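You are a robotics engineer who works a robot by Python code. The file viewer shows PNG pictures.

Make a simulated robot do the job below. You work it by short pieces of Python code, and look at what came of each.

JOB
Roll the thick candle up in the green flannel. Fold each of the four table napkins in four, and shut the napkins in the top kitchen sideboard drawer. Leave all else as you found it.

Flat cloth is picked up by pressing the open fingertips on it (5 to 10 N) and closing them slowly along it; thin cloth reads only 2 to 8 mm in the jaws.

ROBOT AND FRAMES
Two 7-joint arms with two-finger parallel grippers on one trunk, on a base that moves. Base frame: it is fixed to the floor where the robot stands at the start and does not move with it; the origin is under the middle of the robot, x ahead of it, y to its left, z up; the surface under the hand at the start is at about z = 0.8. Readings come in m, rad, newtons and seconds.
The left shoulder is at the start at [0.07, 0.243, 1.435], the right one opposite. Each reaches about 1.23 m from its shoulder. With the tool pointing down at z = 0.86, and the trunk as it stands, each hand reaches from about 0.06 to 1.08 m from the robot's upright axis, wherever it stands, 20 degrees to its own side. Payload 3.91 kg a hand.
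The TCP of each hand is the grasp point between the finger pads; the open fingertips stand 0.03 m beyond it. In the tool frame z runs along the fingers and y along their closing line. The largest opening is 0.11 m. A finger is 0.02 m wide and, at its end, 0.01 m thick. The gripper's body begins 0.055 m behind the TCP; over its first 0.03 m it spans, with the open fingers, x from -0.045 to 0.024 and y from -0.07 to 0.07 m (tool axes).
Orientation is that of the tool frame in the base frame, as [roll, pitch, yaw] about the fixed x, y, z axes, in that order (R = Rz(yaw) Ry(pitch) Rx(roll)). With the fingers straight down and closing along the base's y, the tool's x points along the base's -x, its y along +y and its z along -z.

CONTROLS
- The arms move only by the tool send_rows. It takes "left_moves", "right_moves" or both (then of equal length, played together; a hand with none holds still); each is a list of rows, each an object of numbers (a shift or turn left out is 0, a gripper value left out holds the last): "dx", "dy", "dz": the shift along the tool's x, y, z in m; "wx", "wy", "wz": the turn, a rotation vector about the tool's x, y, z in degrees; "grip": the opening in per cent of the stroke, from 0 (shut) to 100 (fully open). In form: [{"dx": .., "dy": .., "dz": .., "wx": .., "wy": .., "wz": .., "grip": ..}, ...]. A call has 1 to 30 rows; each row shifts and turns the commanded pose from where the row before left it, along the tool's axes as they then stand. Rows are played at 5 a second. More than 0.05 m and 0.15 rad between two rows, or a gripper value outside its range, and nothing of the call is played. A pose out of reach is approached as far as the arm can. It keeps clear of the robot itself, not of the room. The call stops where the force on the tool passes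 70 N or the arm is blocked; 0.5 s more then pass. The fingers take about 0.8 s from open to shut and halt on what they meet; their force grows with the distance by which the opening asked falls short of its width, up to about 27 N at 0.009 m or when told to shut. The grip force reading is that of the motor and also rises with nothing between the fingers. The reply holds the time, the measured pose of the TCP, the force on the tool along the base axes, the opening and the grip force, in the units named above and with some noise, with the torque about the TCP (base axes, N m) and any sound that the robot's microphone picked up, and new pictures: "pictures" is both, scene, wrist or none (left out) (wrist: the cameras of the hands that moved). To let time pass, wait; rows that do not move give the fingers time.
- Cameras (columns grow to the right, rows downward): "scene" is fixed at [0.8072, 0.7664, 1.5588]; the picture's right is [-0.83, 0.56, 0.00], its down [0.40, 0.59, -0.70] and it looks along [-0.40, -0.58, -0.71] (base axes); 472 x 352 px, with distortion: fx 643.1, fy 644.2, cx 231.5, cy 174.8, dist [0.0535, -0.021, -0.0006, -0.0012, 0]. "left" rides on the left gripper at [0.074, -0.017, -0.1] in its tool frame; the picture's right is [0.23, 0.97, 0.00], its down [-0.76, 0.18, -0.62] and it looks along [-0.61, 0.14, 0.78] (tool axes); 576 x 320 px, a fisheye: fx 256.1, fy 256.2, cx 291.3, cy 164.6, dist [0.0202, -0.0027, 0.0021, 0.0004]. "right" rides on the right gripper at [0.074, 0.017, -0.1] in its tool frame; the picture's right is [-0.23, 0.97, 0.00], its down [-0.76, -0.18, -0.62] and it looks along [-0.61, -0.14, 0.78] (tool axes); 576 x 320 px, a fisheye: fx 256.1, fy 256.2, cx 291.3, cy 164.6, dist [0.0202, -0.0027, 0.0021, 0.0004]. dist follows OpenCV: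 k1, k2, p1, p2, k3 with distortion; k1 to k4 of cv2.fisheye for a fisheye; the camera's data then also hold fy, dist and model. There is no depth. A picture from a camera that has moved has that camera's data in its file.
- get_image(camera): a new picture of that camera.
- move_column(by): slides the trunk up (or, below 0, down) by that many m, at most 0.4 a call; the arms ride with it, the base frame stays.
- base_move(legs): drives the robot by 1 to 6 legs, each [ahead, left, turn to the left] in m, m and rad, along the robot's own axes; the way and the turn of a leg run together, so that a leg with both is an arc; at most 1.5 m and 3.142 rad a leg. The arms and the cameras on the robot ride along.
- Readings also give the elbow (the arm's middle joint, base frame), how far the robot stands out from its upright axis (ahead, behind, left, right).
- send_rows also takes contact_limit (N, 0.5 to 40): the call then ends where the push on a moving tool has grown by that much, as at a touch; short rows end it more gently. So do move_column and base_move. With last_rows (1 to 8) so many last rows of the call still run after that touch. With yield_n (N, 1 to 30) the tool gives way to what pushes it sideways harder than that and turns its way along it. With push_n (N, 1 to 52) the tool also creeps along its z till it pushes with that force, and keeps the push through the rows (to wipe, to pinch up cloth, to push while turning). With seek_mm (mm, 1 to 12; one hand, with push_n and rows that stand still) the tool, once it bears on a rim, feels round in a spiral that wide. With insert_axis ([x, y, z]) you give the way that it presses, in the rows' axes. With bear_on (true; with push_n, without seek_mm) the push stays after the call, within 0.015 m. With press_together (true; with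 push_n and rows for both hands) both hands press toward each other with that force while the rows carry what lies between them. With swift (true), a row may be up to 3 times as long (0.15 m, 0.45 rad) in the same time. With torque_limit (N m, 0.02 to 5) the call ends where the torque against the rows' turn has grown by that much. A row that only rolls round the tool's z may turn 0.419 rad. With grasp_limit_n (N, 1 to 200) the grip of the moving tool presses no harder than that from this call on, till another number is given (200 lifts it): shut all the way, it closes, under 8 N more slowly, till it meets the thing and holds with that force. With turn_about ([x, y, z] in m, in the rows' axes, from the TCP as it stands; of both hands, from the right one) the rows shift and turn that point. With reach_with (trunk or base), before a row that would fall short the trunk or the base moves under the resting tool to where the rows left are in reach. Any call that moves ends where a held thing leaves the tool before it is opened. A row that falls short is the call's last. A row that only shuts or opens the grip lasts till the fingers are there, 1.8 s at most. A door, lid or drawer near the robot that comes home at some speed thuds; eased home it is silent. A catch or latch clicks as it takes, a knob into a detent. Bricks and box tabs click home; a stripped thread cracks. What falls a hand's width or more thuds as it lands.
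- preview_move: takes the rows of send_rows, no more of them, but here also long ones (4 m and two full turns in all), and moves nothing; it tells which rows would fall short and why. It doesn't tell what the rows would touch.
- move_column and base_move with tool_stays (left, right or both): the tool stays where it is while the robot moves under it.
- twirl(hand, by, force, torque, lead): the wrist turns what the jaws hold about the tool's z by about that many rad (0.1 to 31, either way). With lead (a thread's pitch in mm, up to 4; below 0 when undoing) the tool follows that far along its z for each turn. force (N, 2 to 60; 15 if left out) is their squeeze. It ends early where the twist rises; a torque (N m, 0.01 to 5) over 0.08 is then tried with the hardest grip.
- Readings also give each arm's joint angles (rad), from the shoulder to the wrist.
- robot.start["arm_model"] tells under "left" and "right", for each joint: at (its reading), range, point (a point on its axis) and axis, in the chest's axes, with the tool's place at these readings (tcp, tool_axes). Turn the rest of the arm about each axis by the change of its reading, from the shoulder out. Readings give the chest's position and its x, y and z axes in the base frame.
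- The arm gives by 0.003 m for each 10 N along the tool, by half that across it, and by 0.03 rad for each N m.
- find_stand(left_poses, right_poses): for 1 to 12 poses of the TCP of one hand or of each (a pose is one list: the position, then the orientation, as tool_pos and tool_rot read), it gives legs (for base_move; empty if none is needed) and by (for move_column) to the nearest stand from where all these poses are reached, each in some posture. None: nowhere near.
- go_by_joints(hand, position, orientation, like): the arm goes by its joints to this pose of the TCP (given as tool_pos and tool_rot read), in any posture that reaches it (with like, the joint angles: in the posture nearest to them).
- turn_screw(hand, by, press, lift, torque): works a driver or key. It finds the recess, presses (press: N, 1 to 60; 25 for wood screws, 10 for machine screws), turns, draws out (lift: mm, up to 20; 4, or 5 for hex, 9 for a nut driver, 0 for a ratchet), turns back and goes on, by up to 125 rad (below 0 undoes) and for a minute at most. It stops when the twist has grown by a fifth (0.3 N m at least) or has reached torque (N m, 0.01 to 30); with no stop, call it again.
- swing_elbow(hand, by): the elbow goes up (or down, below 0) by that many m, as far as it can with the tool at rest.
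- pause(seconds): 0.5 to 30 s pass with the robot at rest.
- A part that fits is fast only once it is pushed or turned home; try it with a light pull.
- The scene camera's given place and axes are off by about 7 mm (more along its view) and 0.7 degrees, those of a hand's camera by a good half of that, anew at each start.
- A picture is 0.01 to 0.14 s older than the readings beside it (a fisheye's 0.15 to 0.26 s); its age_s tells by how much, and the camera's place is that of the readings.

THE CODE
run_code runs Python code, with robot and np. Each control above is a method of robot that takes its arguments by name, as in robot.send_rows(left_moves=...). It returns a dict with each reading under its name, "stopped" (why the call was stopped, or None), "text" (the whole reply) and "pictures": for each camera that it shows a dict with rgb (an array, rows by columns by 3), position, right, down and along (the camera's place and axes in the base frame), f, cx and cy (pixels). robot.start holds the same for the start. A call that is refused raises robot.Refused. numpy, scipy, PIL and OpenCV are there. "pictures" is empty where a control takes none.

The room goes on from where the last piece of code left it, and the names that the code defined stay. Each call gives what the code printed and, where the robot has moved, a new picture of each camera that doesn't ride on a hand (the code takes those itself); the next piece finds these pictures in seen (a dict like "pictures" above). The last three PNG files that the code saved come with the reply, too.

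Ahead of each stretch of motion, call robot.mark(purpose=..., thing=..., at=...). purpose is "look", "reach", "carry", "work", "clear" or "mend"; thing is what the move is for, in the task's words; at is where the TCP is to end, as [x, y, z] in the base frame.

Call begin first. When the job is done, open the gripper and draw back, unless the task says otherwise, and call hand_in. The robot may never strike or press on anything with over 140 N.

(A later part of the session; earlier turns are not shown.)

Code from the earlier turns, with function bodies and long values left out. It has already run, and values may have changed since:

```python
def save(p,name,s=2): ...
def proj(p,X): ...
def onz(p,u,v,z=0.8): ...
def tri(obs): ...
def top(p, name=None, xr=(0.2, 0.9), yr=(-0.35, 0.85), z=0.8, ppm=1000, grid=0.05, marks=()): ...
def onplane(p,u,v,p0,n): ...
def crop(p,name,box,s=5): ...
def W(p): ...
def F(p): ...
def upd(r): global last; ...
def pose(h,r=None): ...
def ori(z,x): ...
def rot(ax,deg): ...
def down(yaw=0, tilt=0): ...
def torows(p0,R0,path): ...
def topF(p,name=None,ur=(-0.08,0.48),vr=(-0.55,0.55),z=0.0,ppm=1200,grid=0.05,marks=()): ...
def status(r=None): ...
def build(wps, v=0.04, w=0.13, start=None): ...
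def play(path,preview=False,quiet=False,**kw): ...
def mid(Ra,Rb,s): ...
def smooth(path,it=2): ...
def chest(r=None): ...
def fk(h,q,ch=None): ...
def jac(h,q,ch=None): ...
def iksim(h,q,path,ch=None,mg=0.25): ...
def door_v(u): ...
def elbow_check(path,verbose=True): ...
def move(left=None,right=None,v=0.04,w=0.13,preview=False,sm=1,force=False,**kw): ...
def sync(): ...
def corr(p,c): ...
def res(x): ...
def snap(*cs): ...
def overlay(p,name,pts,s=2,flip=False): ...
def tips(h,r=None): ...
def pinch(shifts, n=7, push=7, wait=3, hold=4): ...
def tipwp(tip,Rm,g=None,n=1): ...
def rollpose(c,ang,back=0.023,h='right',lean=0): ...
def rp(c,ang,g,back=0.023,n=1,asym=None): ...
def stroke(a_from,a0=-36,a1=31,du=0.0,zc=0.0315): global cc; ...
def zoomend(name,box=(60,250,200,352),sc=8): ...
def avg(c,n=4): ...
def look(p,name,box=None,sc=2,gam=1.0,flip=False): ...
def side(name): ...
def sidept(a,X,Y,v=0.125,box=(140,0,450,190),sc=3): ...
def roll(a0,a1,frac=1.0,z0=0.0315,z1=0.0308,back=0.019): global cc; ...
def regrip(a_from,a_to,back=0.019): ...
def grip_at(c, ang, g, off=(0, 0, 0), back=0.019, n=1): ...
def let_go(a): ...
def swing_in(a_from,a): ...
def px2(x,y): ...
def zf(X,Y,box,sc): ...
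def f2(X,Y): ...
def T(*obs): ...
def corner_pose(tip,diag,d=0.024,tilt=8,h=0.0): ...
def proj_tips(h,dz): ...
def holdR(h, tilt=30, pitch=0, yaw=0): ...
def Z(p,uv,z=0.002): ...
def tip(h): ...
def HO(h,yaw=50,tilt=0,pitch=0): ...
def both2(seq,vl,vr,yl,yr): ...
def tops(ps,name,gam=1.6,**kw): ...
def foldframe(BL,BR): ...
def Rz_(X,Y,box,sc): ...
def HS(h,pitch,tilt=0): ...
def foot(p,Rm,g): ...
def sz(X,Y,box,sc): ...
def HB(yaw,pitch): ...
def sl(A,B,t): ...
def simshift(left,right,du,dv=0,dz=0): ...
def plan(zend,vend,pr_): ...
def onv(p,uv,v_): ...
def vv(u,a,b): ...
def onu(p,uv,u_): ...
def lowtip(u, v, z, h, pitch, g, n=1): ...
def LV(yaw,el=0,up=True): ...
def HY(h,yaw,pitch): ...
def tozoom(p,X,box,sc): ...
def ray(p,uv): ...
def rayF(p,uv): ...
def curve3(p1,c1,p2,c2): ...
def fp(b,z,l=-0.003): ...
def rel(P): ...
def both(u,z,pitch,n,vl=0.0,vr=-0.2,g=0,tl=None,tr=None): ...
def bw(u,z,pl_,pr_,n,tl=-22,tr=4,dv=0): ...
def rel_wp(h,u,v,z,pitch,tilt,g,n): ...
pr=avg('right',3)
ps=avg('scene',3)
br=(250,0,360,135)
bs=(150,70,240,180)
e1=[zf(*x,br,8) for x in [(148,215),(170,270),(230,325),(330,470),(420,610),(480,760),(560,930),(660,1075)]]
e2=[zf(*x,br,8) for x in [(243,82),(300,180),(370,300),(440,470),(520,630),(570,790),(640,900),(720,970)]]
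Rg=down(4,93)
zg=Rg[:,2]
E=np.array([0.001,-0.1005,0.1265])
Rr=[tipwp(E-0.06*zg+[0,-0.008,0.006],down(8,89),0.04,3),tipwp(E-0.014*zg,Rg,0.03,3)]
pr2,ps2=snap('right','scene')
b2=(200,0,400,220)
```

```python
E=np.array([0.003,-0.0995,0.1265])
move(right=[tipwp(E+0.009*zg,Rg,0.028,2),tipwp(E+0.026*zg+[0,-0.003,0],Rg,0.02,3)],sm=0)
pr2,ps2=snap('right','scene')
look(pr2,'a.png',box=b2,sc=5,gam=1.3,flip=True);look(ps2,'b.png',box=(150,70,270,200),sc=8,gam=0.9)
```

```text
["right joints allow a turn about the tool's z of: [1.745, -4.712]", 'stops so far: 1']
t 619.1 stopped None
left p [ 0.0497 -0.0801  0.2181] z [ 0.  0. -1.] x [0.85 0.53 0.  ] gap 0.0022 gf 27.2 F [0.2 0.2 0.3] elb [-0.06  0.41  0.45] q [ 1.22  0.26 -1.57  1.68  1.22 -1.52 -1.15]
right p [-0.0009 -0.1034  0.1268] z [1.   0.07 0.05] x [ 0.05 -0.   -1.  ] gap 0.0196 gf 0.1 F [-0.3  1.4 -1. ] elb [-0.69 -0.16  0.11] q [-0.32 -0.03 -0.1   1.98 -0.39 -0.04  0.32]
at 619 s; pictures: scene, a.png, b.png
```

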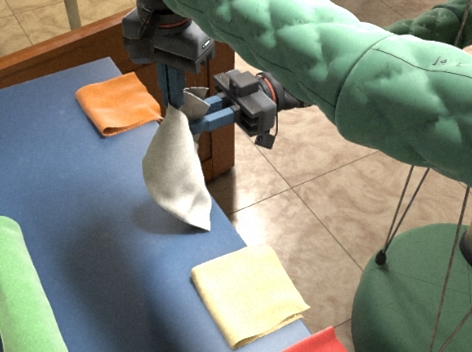

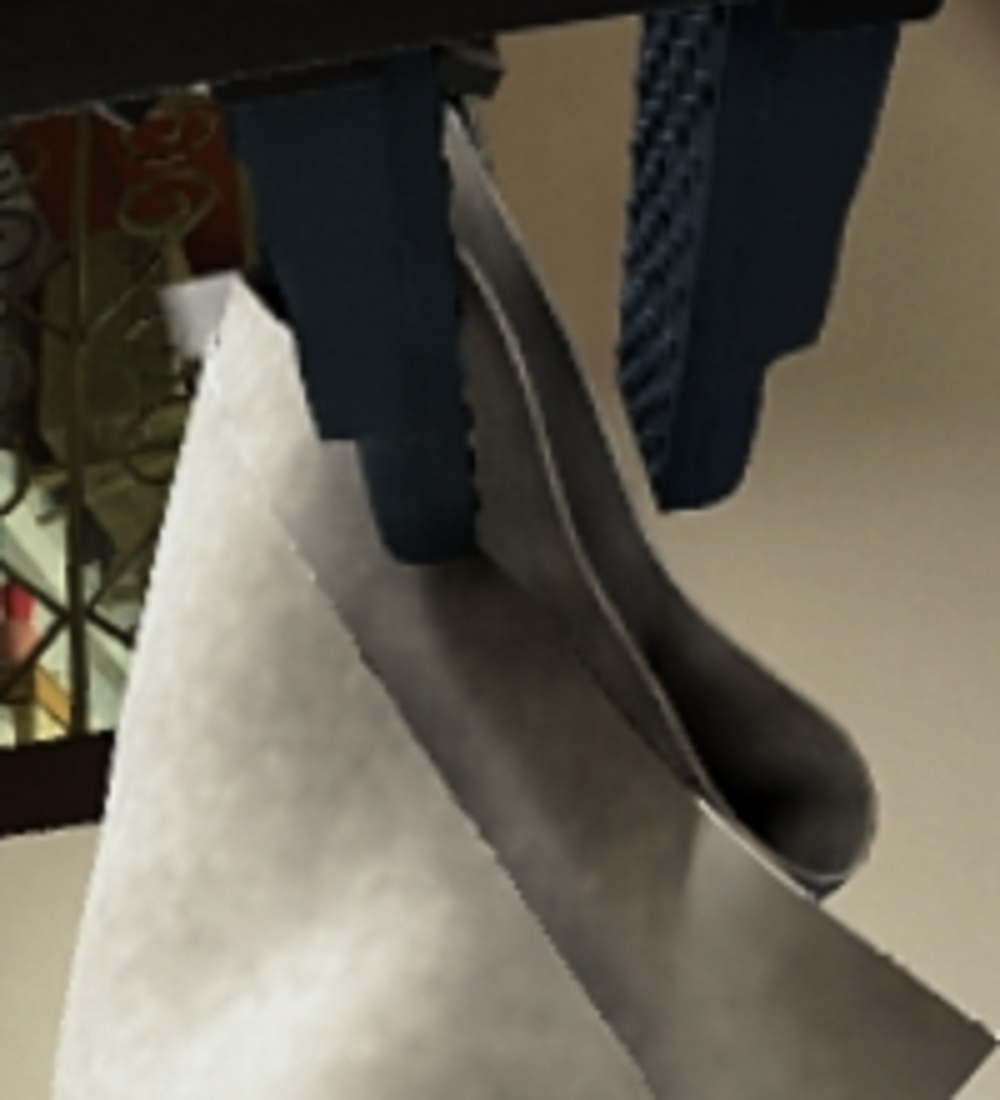

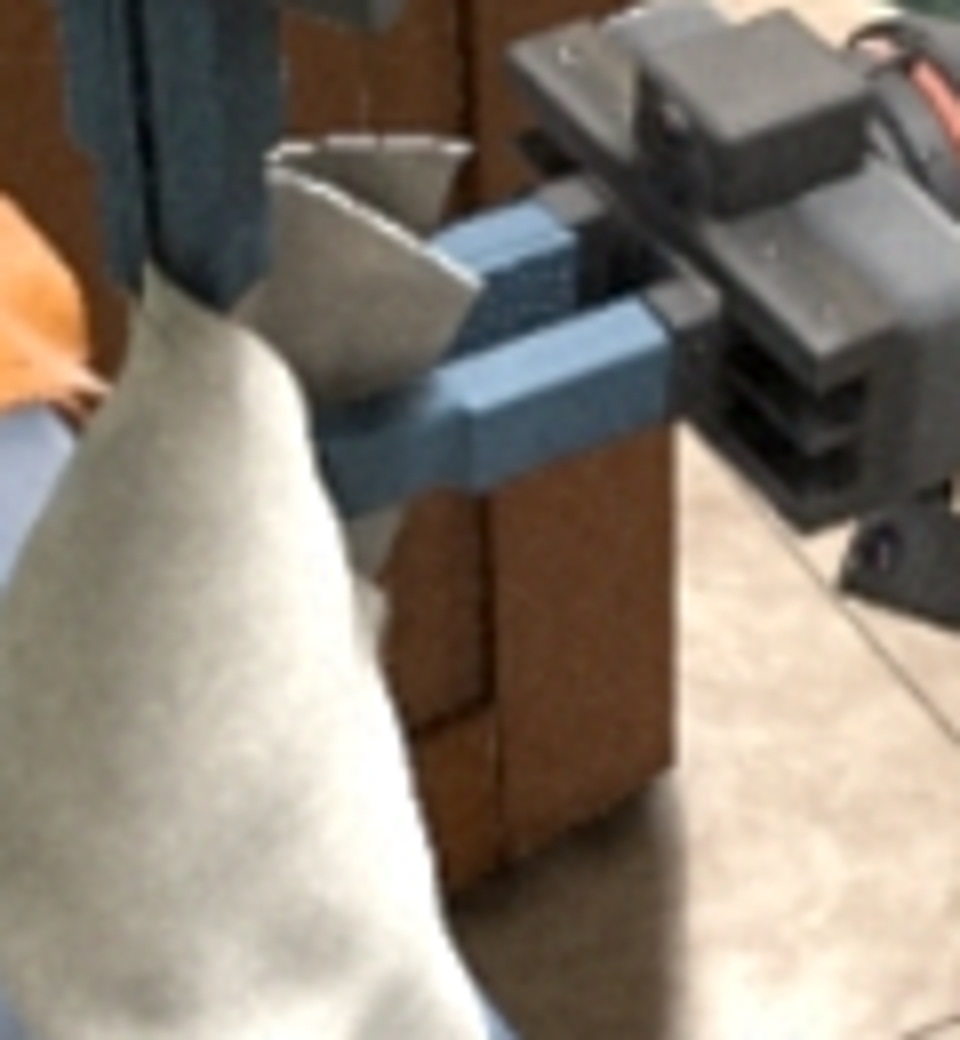

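```python
tg=E+0.026*zg+[0,-0.002,0]
move(right=[tipwp(tg,Rg,0.0,3),tipwp(tg,Rg,0.0,3)],sm=0)
pr2,ps2=snap('right','scene')
look(pr2,'a.png',box=b2,sc=5,gam=1.3,flip=True);look(ps2,'b.png',box=(150,70,270,200),sc=8,gam=0.9)
```

```text
["right joints allow a turn about the tool's z of: [1.571, -4.712]", 'stops so far: 1']
t 620.6 stopped None
left p [ 0.0497 -0.08    0.2181] z [ 0.  0. -1.] x [0.85 0.53 0.  ] gap 0.0022 gf 27.1 F [-0.   0.2  0.1] elb [-0.06  0.41  0.45] q [ 1.22  0.26 -1.57  1.68  1.22 -1.52 -1.15]
right p [-0.0016 -0.1024  0.1259] z [1.   0.07 0.06] x [ 0.06  0.01 -1.  ] gap 0.0022 gf 21.3 F [-0.   1.1 -0.8] elb [-0.7  -0.16  0.11] q [-0.32 -0.04 -0.1   1.98 -0.38 -0.03  0.32]
at 621 s; pictures: scene, a.png, b.png
```

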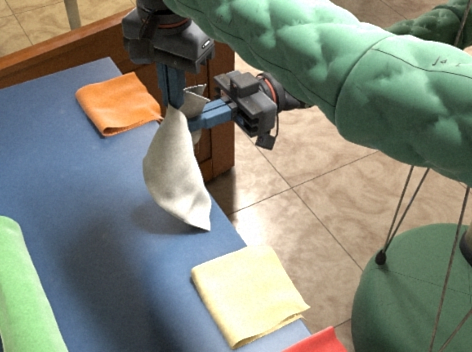

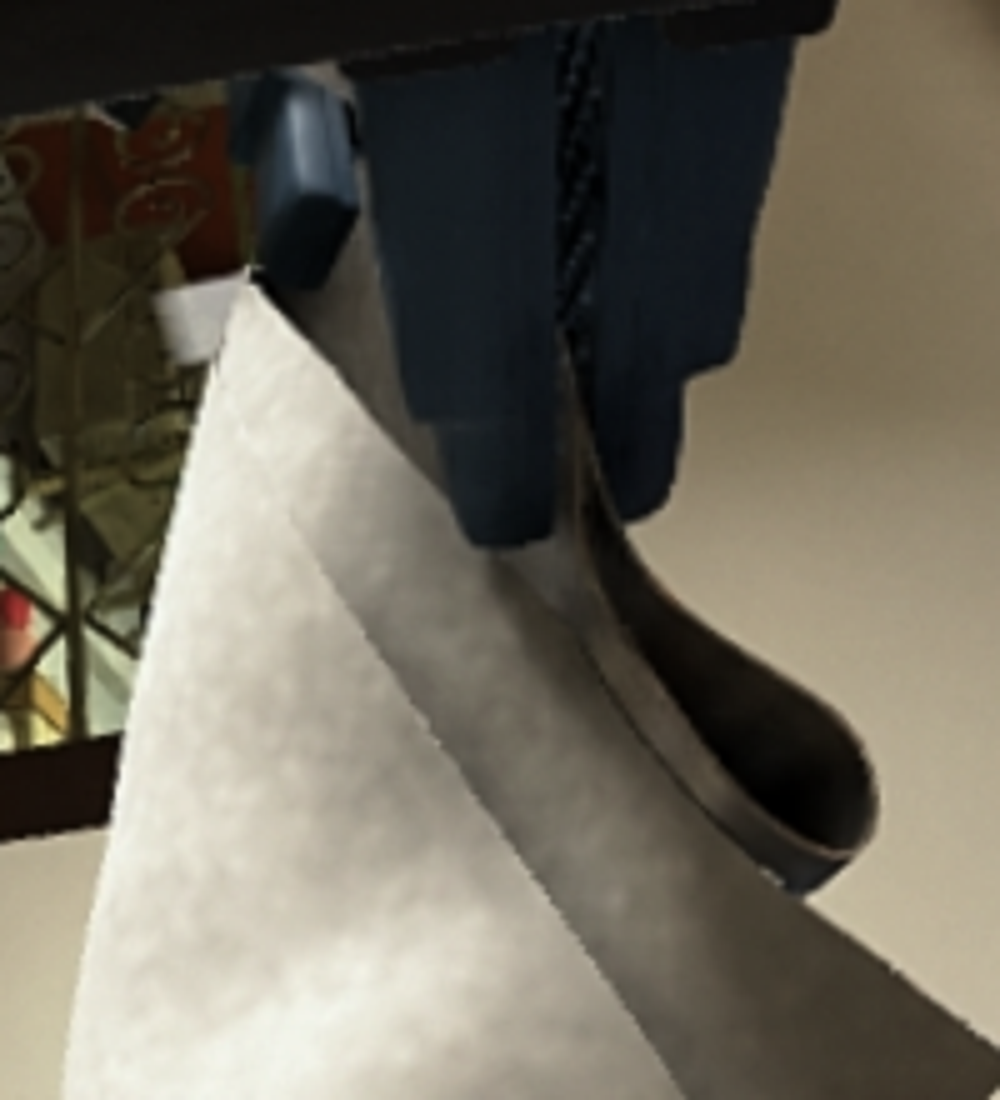

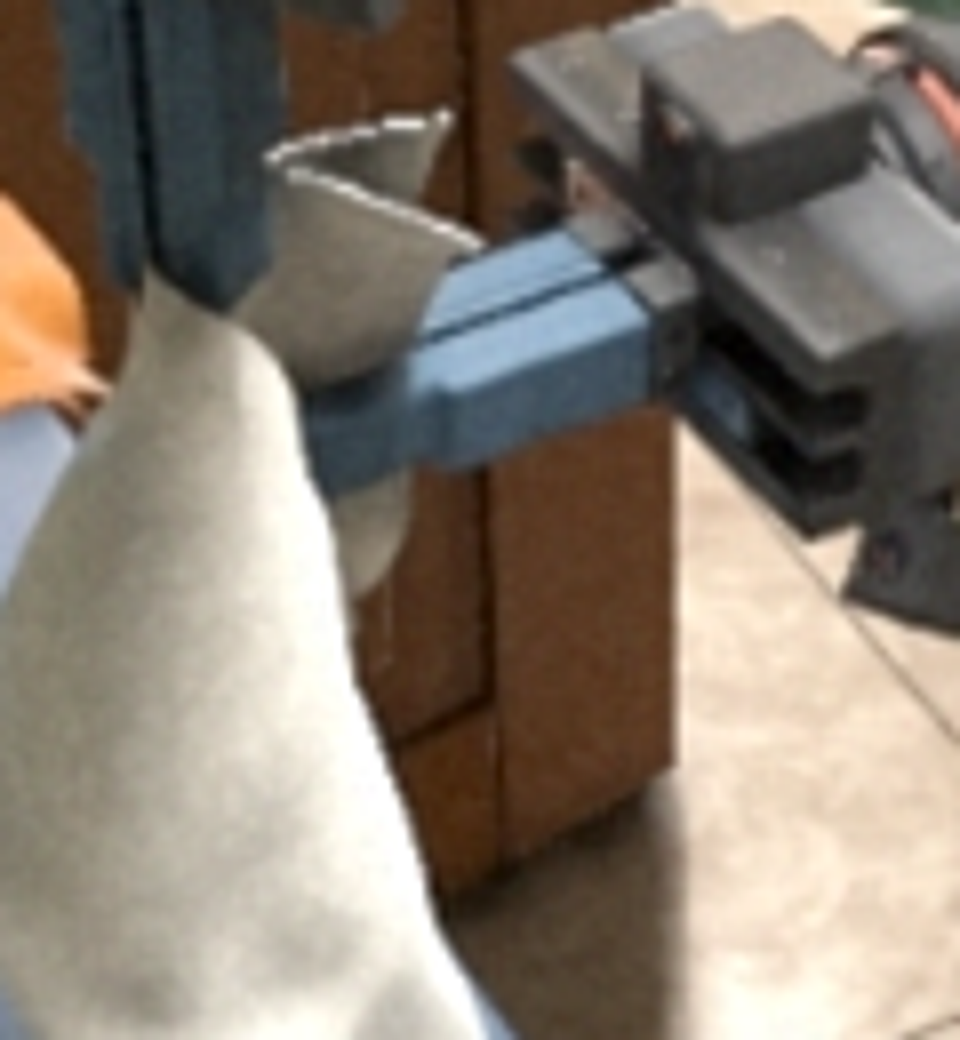

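```python
pL,RL=pose('left');R0=pose('right')[1];R1=HS('right',-3,0)
robot.mark(purpose='clear',thing='white napkin',at=list(W(pL+[0.015,0.01,0.04])))
L0=[(pL,RL,0.035,2),(pL+[0.012,0.012,0.04],RL,0.04,2)]
L=[tipwp([0.04,0.03,0.24],sl(RL,HS('left',30),0.55),0.045,5),tipwp([-0.03,0.11,0.17],HS('left',40),0.05,5),tipwp([-0.075,0.135,0.06],HS('left',78),0.055,6)]
Rr=[tipwp([-0.03,-0.105,0.18],sl(R0,R1,0.35),None,5),tipwp([-0.065,-0.15,0.175],sl(R0,R1,0.75),None,5),tipwp([-0.055,-0.183,0.13],R1,None,6)]
move(left=L0,sm=0,quiet=True)
move(left=L,right=Rr,preview=True)
```

```text
["left joints allow a turn about the tool's z of: [1.745, -4.363]", 'stops so far: 1']
   left elbow clearance 0.24 at [-0.23  0.61  0.35] end [-0.27  0.6   0.29] minz 0.29 q_end [ 0.73  0.65 -1.87  2.02 -0.79 -1.58  0.33] least margin j4 0.29
   right elbow clearance 0.17 at [-0.42 -0.62  0.34] end [-0.34 -0.58  0.34] minz 0.11 q_end [ 0.59  0.88 -0.98  2.08  1.   -1.66 -0.58] least margin j4 0.21
19 rows: every row is in reach
at 622 s; pictures: scene
```

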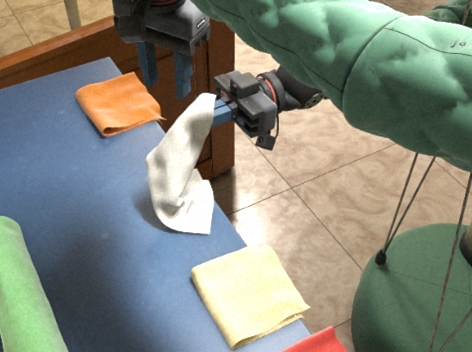

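```python
robot.mark(purpose='carry',thing='white napkin',at=list(W(Rr[-1][0])))
move(left=L,right=Rr)
pl,pr,ps=snap('left','right','scene')
look(ps,'a.png',box=(100,0,340,260),sc=4,gam=1.3);look(pl,'b.png',sc=2,gam=1.3,flip=True);look(pr,'c.png',sc=2,gam=1.3,flip=True)
```

```text
["left joints allow a turn about the tool's z of: [3.84, -3.665]", "right joints allow a turn about the tool's z of: [3.84, -2.443]", 'stops so far: 1']
t 627.4 stopped None
left p [-0.1041  0.1358  0.0677] z [ 0.98  0.   -0.21] x [-0.    1.    0.01] gap 0.0561 gf 0.1 F [1.2 1.  0.8] elb [-0.27  0.6   0.29] q [ 0.74  0.65 -1.89  2.03 -0.79 -1.61  0.32]
right p [-0.0533 -0.1823  0.1608] z [-0.06  0.   -1.  ] x [-0. -1. -0.] gap 0.0022 gf 21.0 F [0.4 0.7 0.1] elb [-0.35 -0.58  0.34] q [ 0.57  0.89 -0.96  2.1   1.01 -1.66 -0.57]
at 628 s; pictures: scene, a.png, b.png, c.png
```

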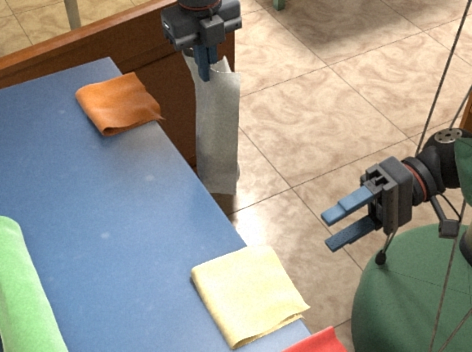

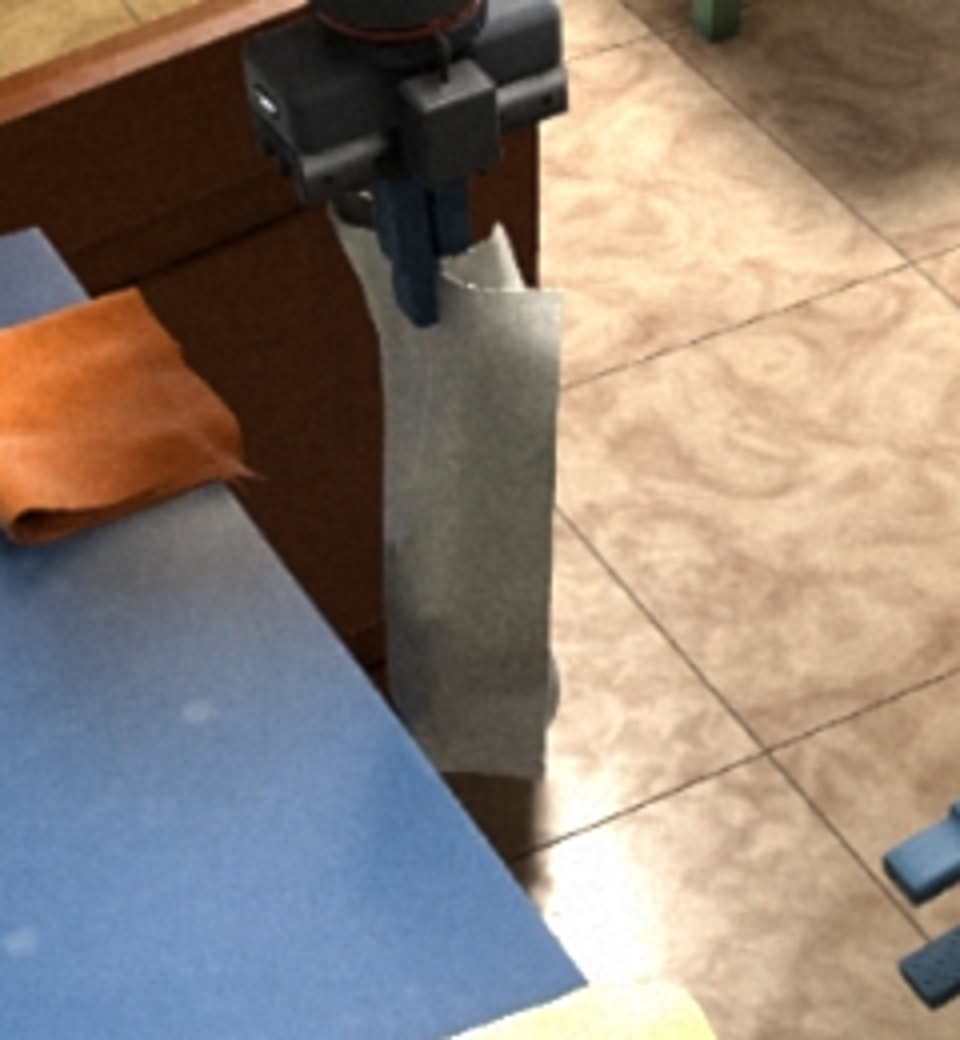

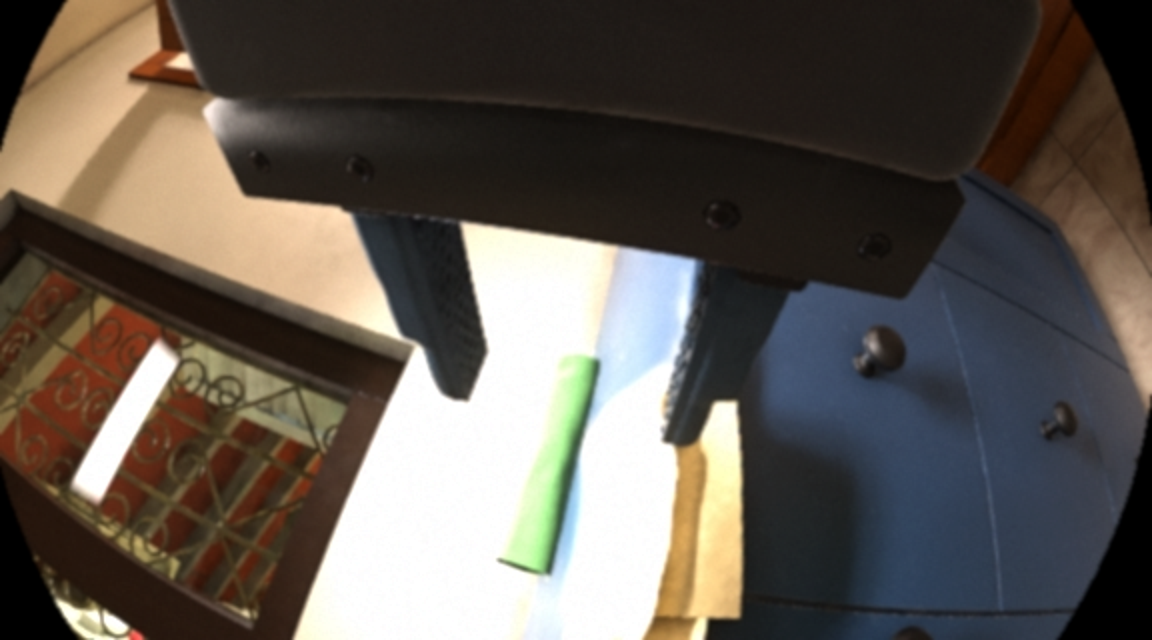

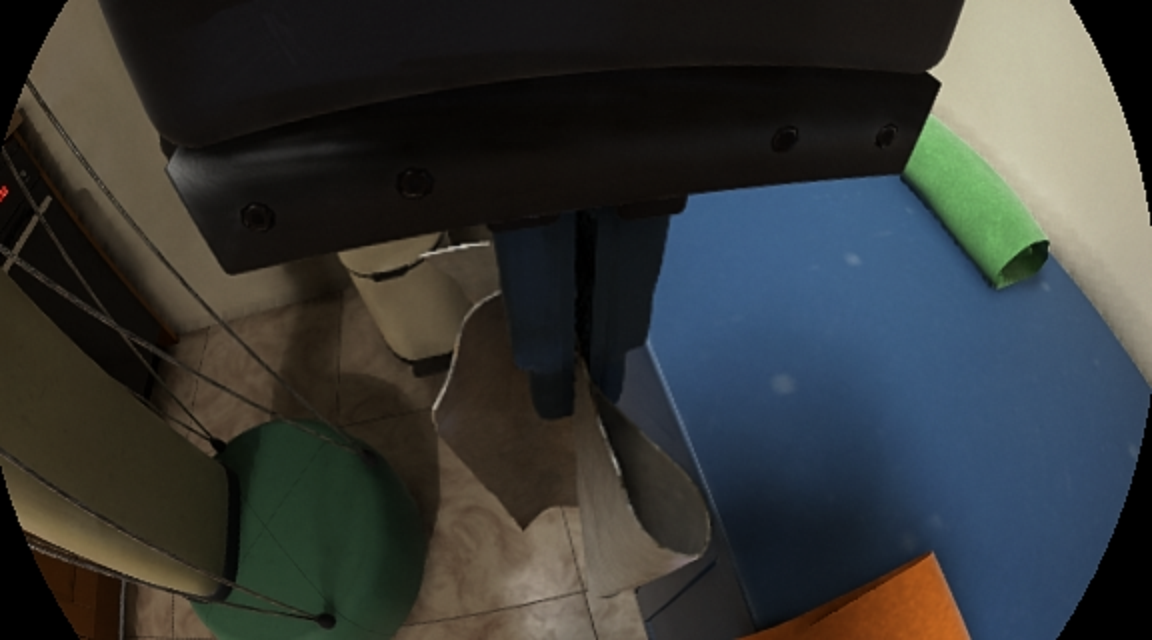

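```python
pr,ps=avg('right',2),avg('scene',2)
br=(215,15,385,215);bs=(170,35,260,110)
look(pr,'a.png',box=br,sc=5,gam=0.7,flip=True);look(ps,'b.png',box=bs,sc=11,gam=0.9)
T((pr,f2(420,257)),(ps,sz(560,292,(100,0,340,260),4)))
T((pr,f2(435,410)),(ps,sz(497,225,(100,0,340,260),4)))
T((pr,f2(420,257)),(ps,sz(497,225,(100,0,340,260),4)))
T((pr,f2(525,528)),(ps,sz(545,778,(100,0,340,260),4)))
```

```text
[-0.0872 -0.1392  0.1552] [[np.float64(-0.1), np.float64(-0.0)], [np.float64(0.0), np.float64(-0.0)]]
[-0.0871 -0.192   0.1539] [[np.float64(0.8), np.float64(0.1)], [np.float64(-0.2), np.float64(0.1)]]
[-0.0779 -0.1649  0.1764] [[np.float64(-8.9), np.float64(-1.7)], [np.float64(2.5), np.float64(-1.4)]]
[-0.0878 -0.1478 -0.1297] [[np.float64(-2.7), np.float64(-0.4)], [np.float64(2.2), np.float64(-0.5)]]
at 628 s; pictures: a.png, b.png
```

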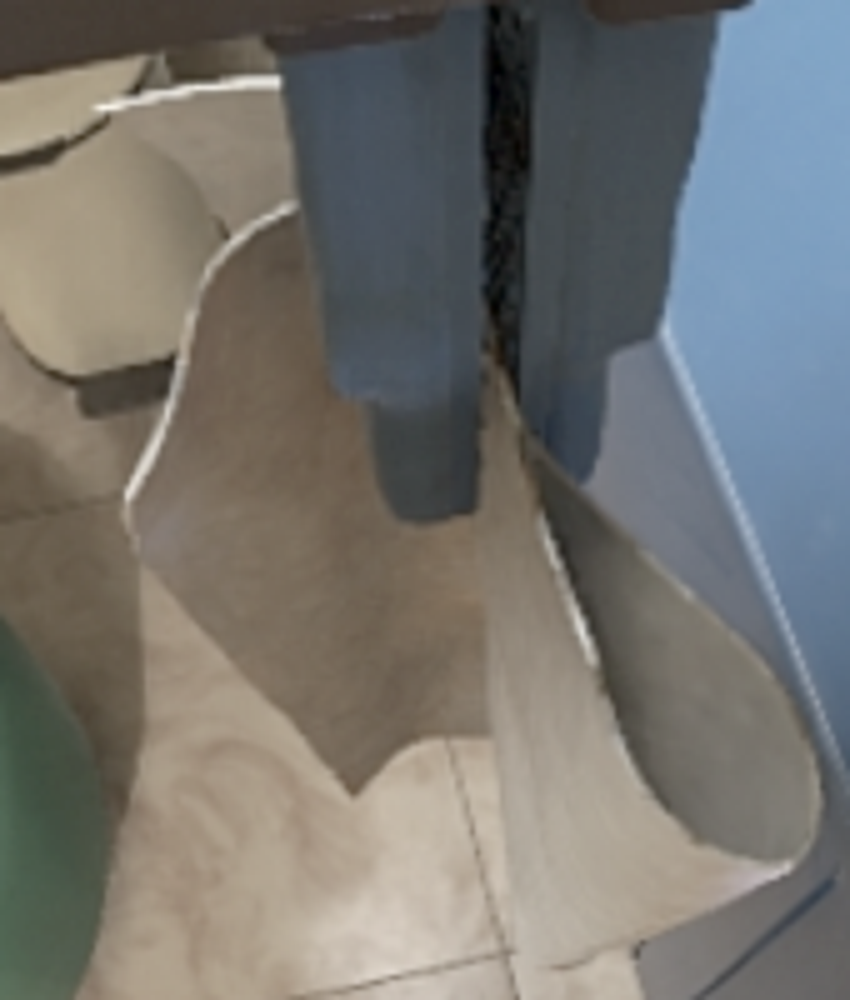

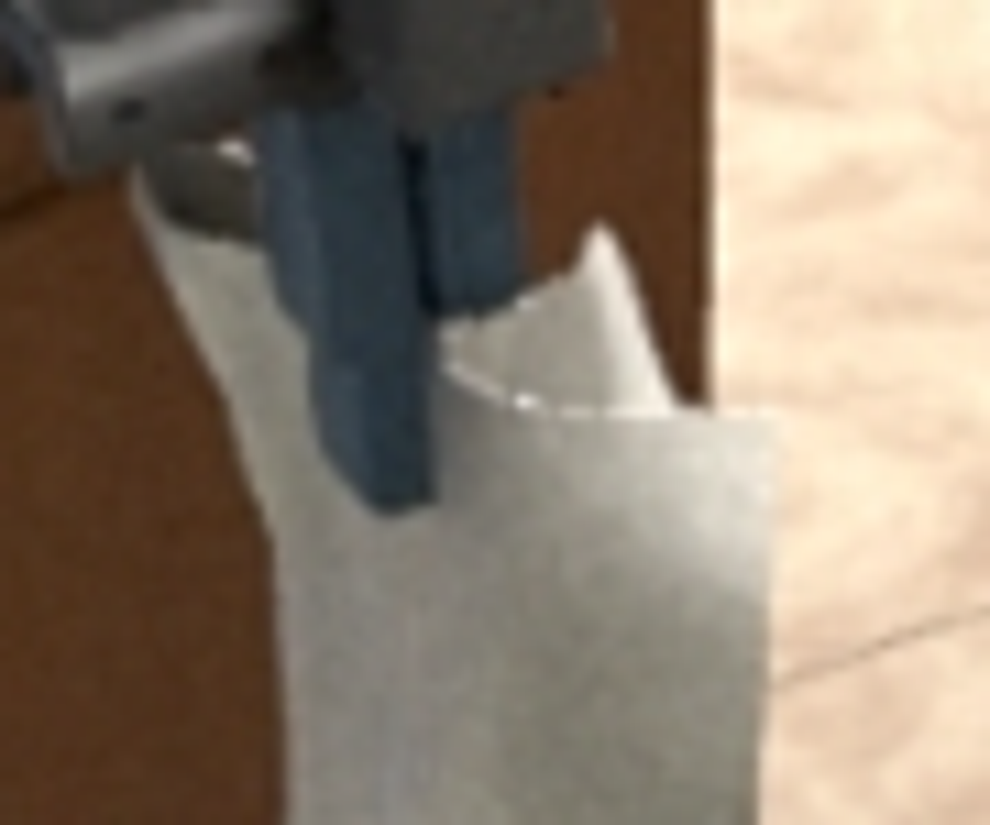

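```python
v_=-0.183
D=[tipwp([-0.04,v_,0.085],HS('right',-14),None,3)]+[tipwp([u,v_,z],HS('right',p_),None,n) for u,z,p_,n in [(-0.012,0.05,-24,3),(0.05,0.036,-30,3),(0.13,0.036,-28,3)]]
move(right=D,preview=True)
robot.mark(purpose='work',thing='white napkin',at=list(W(D[-1][0])))
move(right=D)
pl,pr,ps=snap('left','right','scene')
look(ps,'a.png',box=(40,40,280,260),sc=4,gam=1.8);look(pr,'c.png',sc=2,gam=1.3,flip=True)
```

```text
right elbow clearance 0.20 at [-0.34 -0.57  0.33] end [-0.18 -0.44  0.35] minz 0.31 q_end [ 0.92  0.56 -1.24  1.23  1.36 -1.75 -0.94] least margin j6 0.25
12 rows: every row is in reach
   ["right joints allow a turn about the tool's z of: [4.014, -1.92]", 'stops so far: 1']
t 630.9 stopped None
left p [-0.1038  0.1366  0.0674] z [ 0.98  0.   -0.21] x [0.   1.   0.01] gap 0.0561 gf 0.0 F [1.5 1.  0.7] elb [-0.27  0.6   0.29] q [ 0.74  0.65 -1.89  2.04 -0.79 -1.61  0.32]
right p [ 0.1441 -0.1828  0.063 ] z [-0.47 -0.   -0.88] x [ 0. -1.  0.] gap 0.0022 gf 21.0 F [ 1.1 -0.1  0.4] elb [-0.2  -0.44  0.33] q [ 0.84  0.56 -1.09  1.28  1.25 -1.83 -0.94]
at 632 s; pictures: scene, a.png, c.png
```

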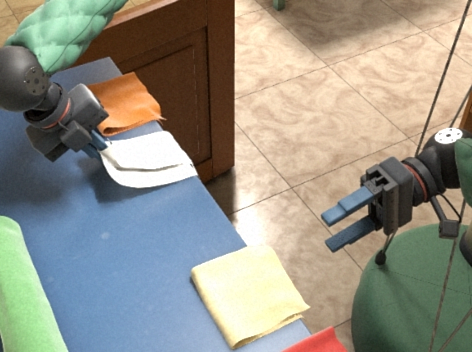

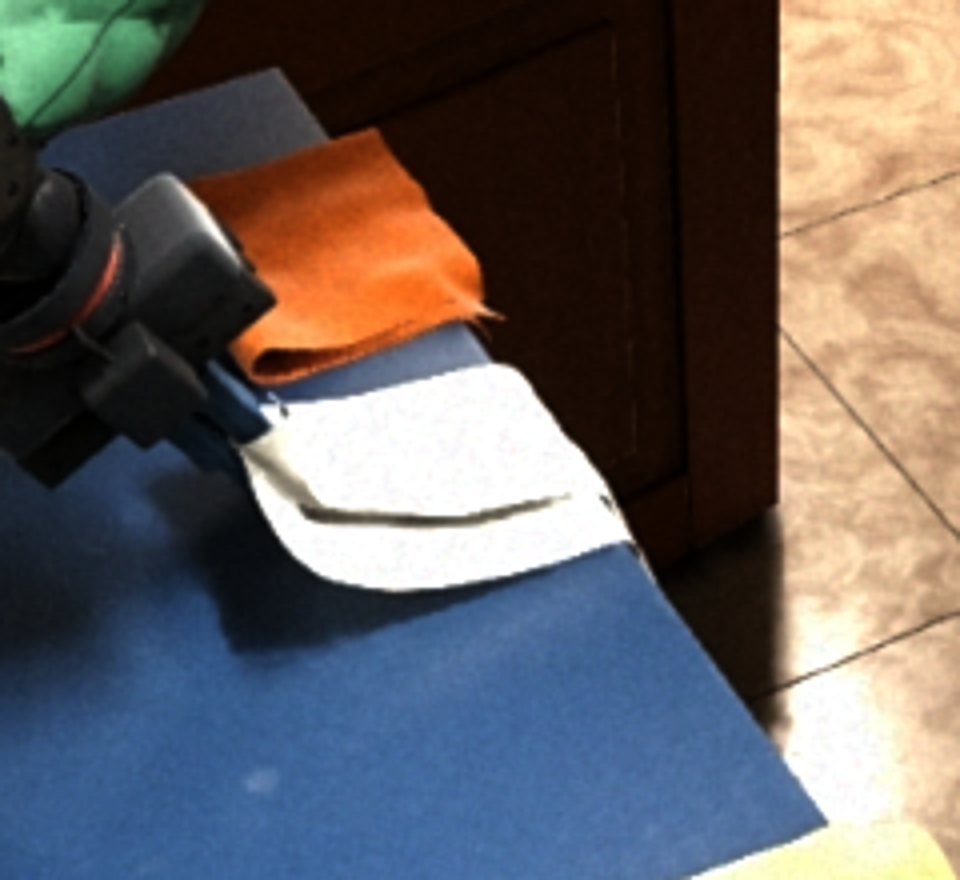

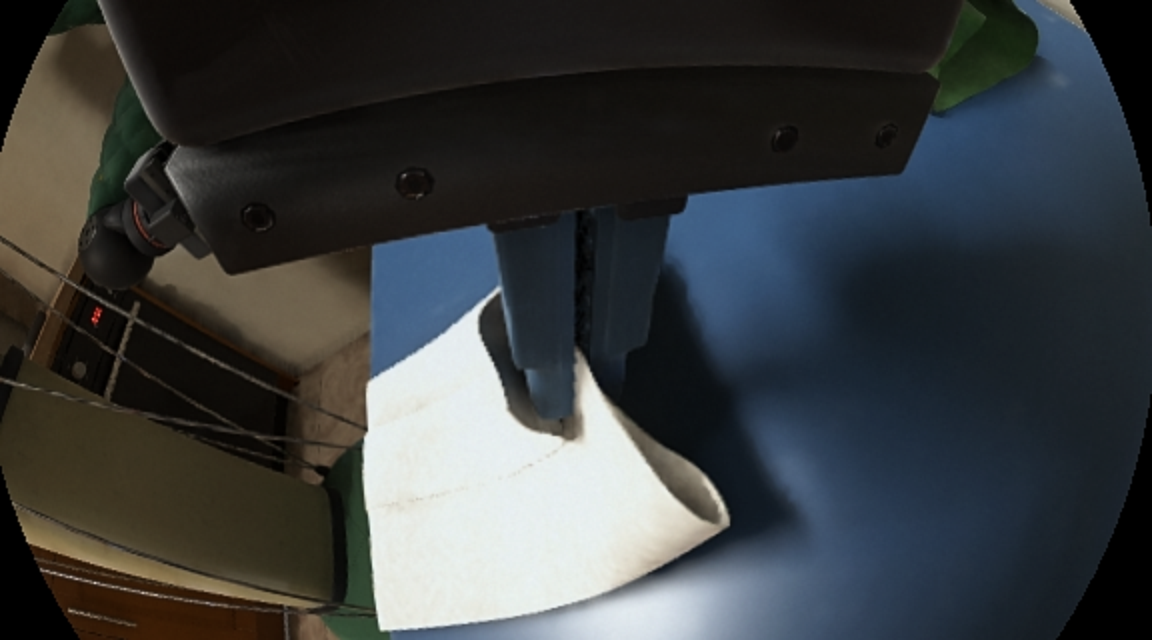

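```python
pr,ps=avg('right',3),avg('scene',3)
br=(200,0,400,200);bs=(90,120,210,200)
look(pr,'a.png',box=br,sc=5,gam=3.0,flip=True);look(ps,'b.png',box=bs,sc=10,gam=3.0)
tops([ps,pr],'c.png',gam=3,ur=(-0.02,0.18),vr=(-0.28,-0.08),ppm=3000,z=0.005)
print(F(pr['position']))
```

```text
[ 0.1777 -0.2557  0.1596]
at 632 s; pictures: a.png, b.png, c.png
```

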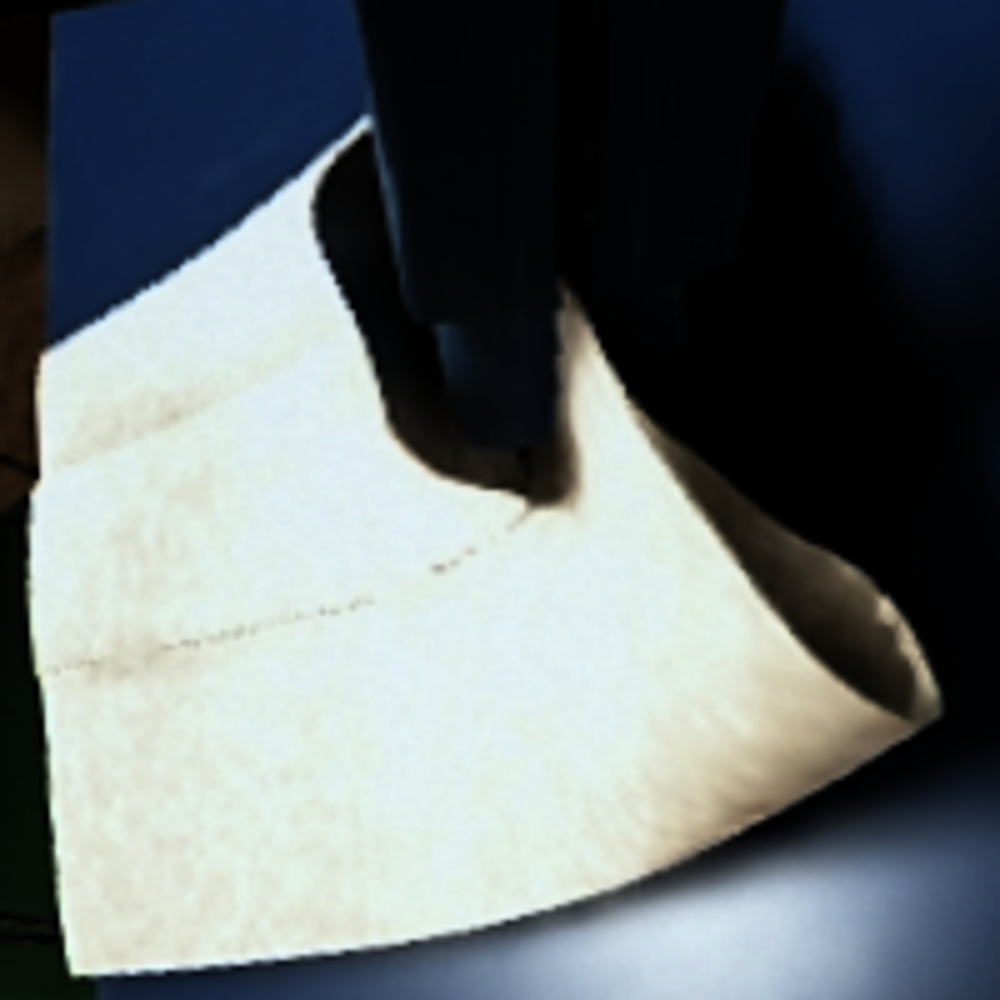

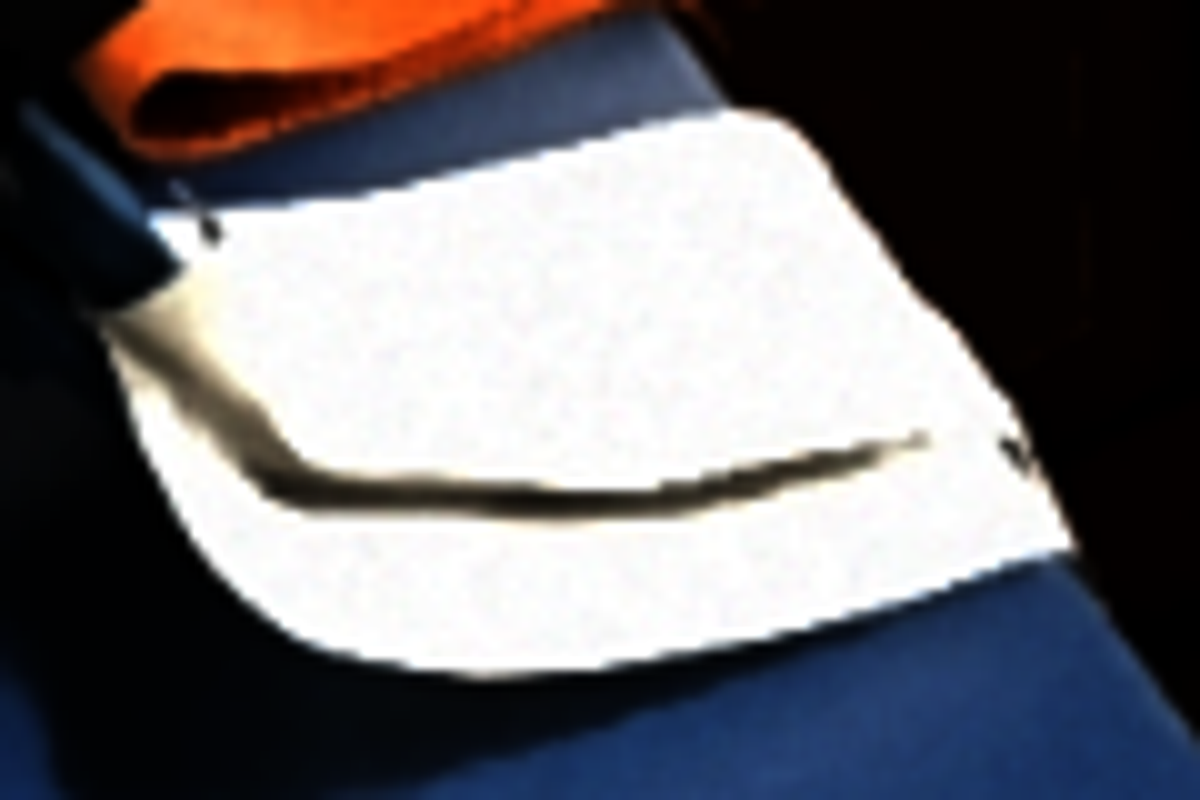

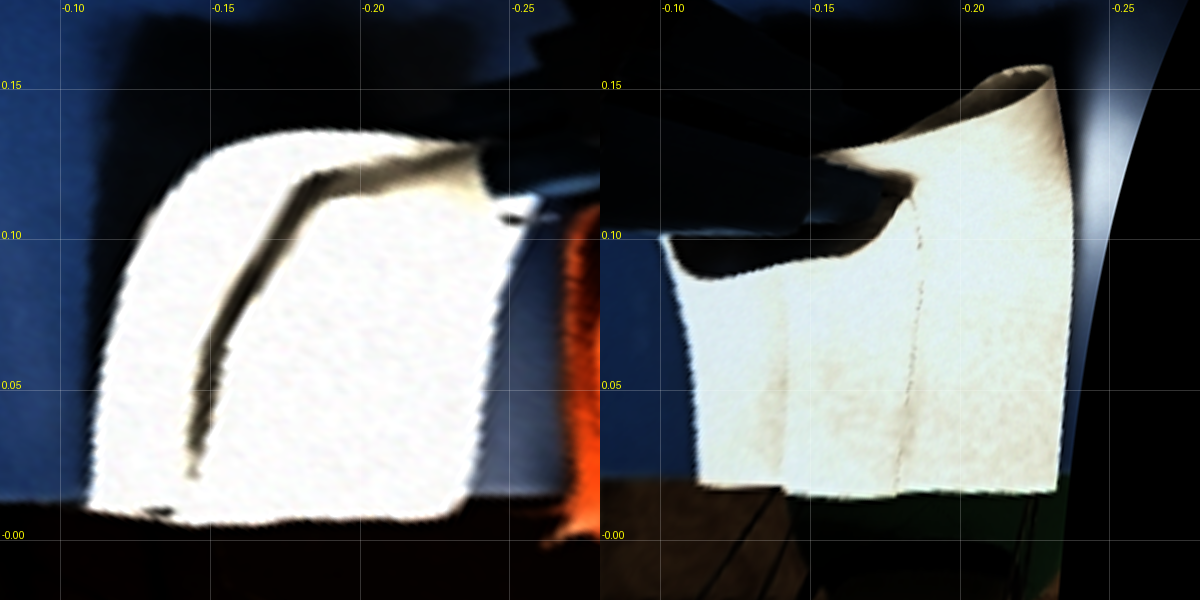

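```python
D=[tipwp([0.18,v_,0.035],HS('right',-28),None,6),tipwp([0.224,v_,0.034],HS('right',-28),None,7)]
L=[tipwp([-0.06,0.04,0.09],sl(pose('left')[1],down(0,35),0.5),0.03,6),tipwp([0.03,-0.11,0.085],down(0,35),0.012,7)]
move(left=L,right=D,preview=True)
```

```text
left elbow clearance 0.26 at [-0.26  0.59  0.28] end [-0.3   0.34  0.16] minz 0.16 q_end [ 0.48  0.13 -1.1   1.76 -0.06 -1.58  1.1 ] least margin j6 0.29
   right elbow clearance 0.30 at [-0.17 -0.44  0.35] end [-0.12 -0.36  0.37] minz 0.35 q_end [ 1.02  0.4  -1.26  0.87  1.33 -1.75 -1.13] least margin j6 0.25
14 rows: every row is in reach
at 632 s; pictures: scene
```

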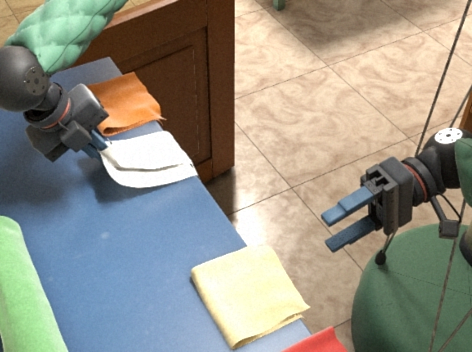

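```python
robot.mark(purpose='mend',thing='flap on the white napkin',at=list(W(L[-1][0])))
move(left=L,right=D)
pl,pr,ps=avg('left',2),avg('right',2),avg('scene',2)
look(ps,'a.png',box=(10,90,250,260),sc=5,gam=2.5);look(pl,'b.png',sc=2,gam=2.5,flip=True);look(pr,'c.png',sc=2,gam=2.5,flip=True)
```

```text
["left joints allow a turn about the tool's z of: [5.411, -1.222]", "right joints allow a turn about the tool's z of: [4.189, -1.745]", 'stops so far: 1']
t 635.4 stopped None
left p [ 0.0117 -0.1096  0.1107] z [ 0.58 -0.01 -0.82] x [-0.82 -0.   -0.58] gap 0.0119 gf 0.1 F [0.1 0.7 0.1] elb [-0.3   0.34  0.16] q [ 0.47  0.13 -1.1   1.78 -0.07 -1.59  1.1 ]
right p [ 0.2382 -0.1829  0.0604] z [-0.47 -0.   -0.88] x [ 0. -1.  0.] gap 0.0022 gf 20.8 F [0.1 0.4 0.5] elb [-0.13 -0.36  0.35] q [ 0.96  0.4  -1.11  0.92  1.22 -1.81 -1.12]
at 635 s; pictures: scene, a.png, b.png, c.png
```

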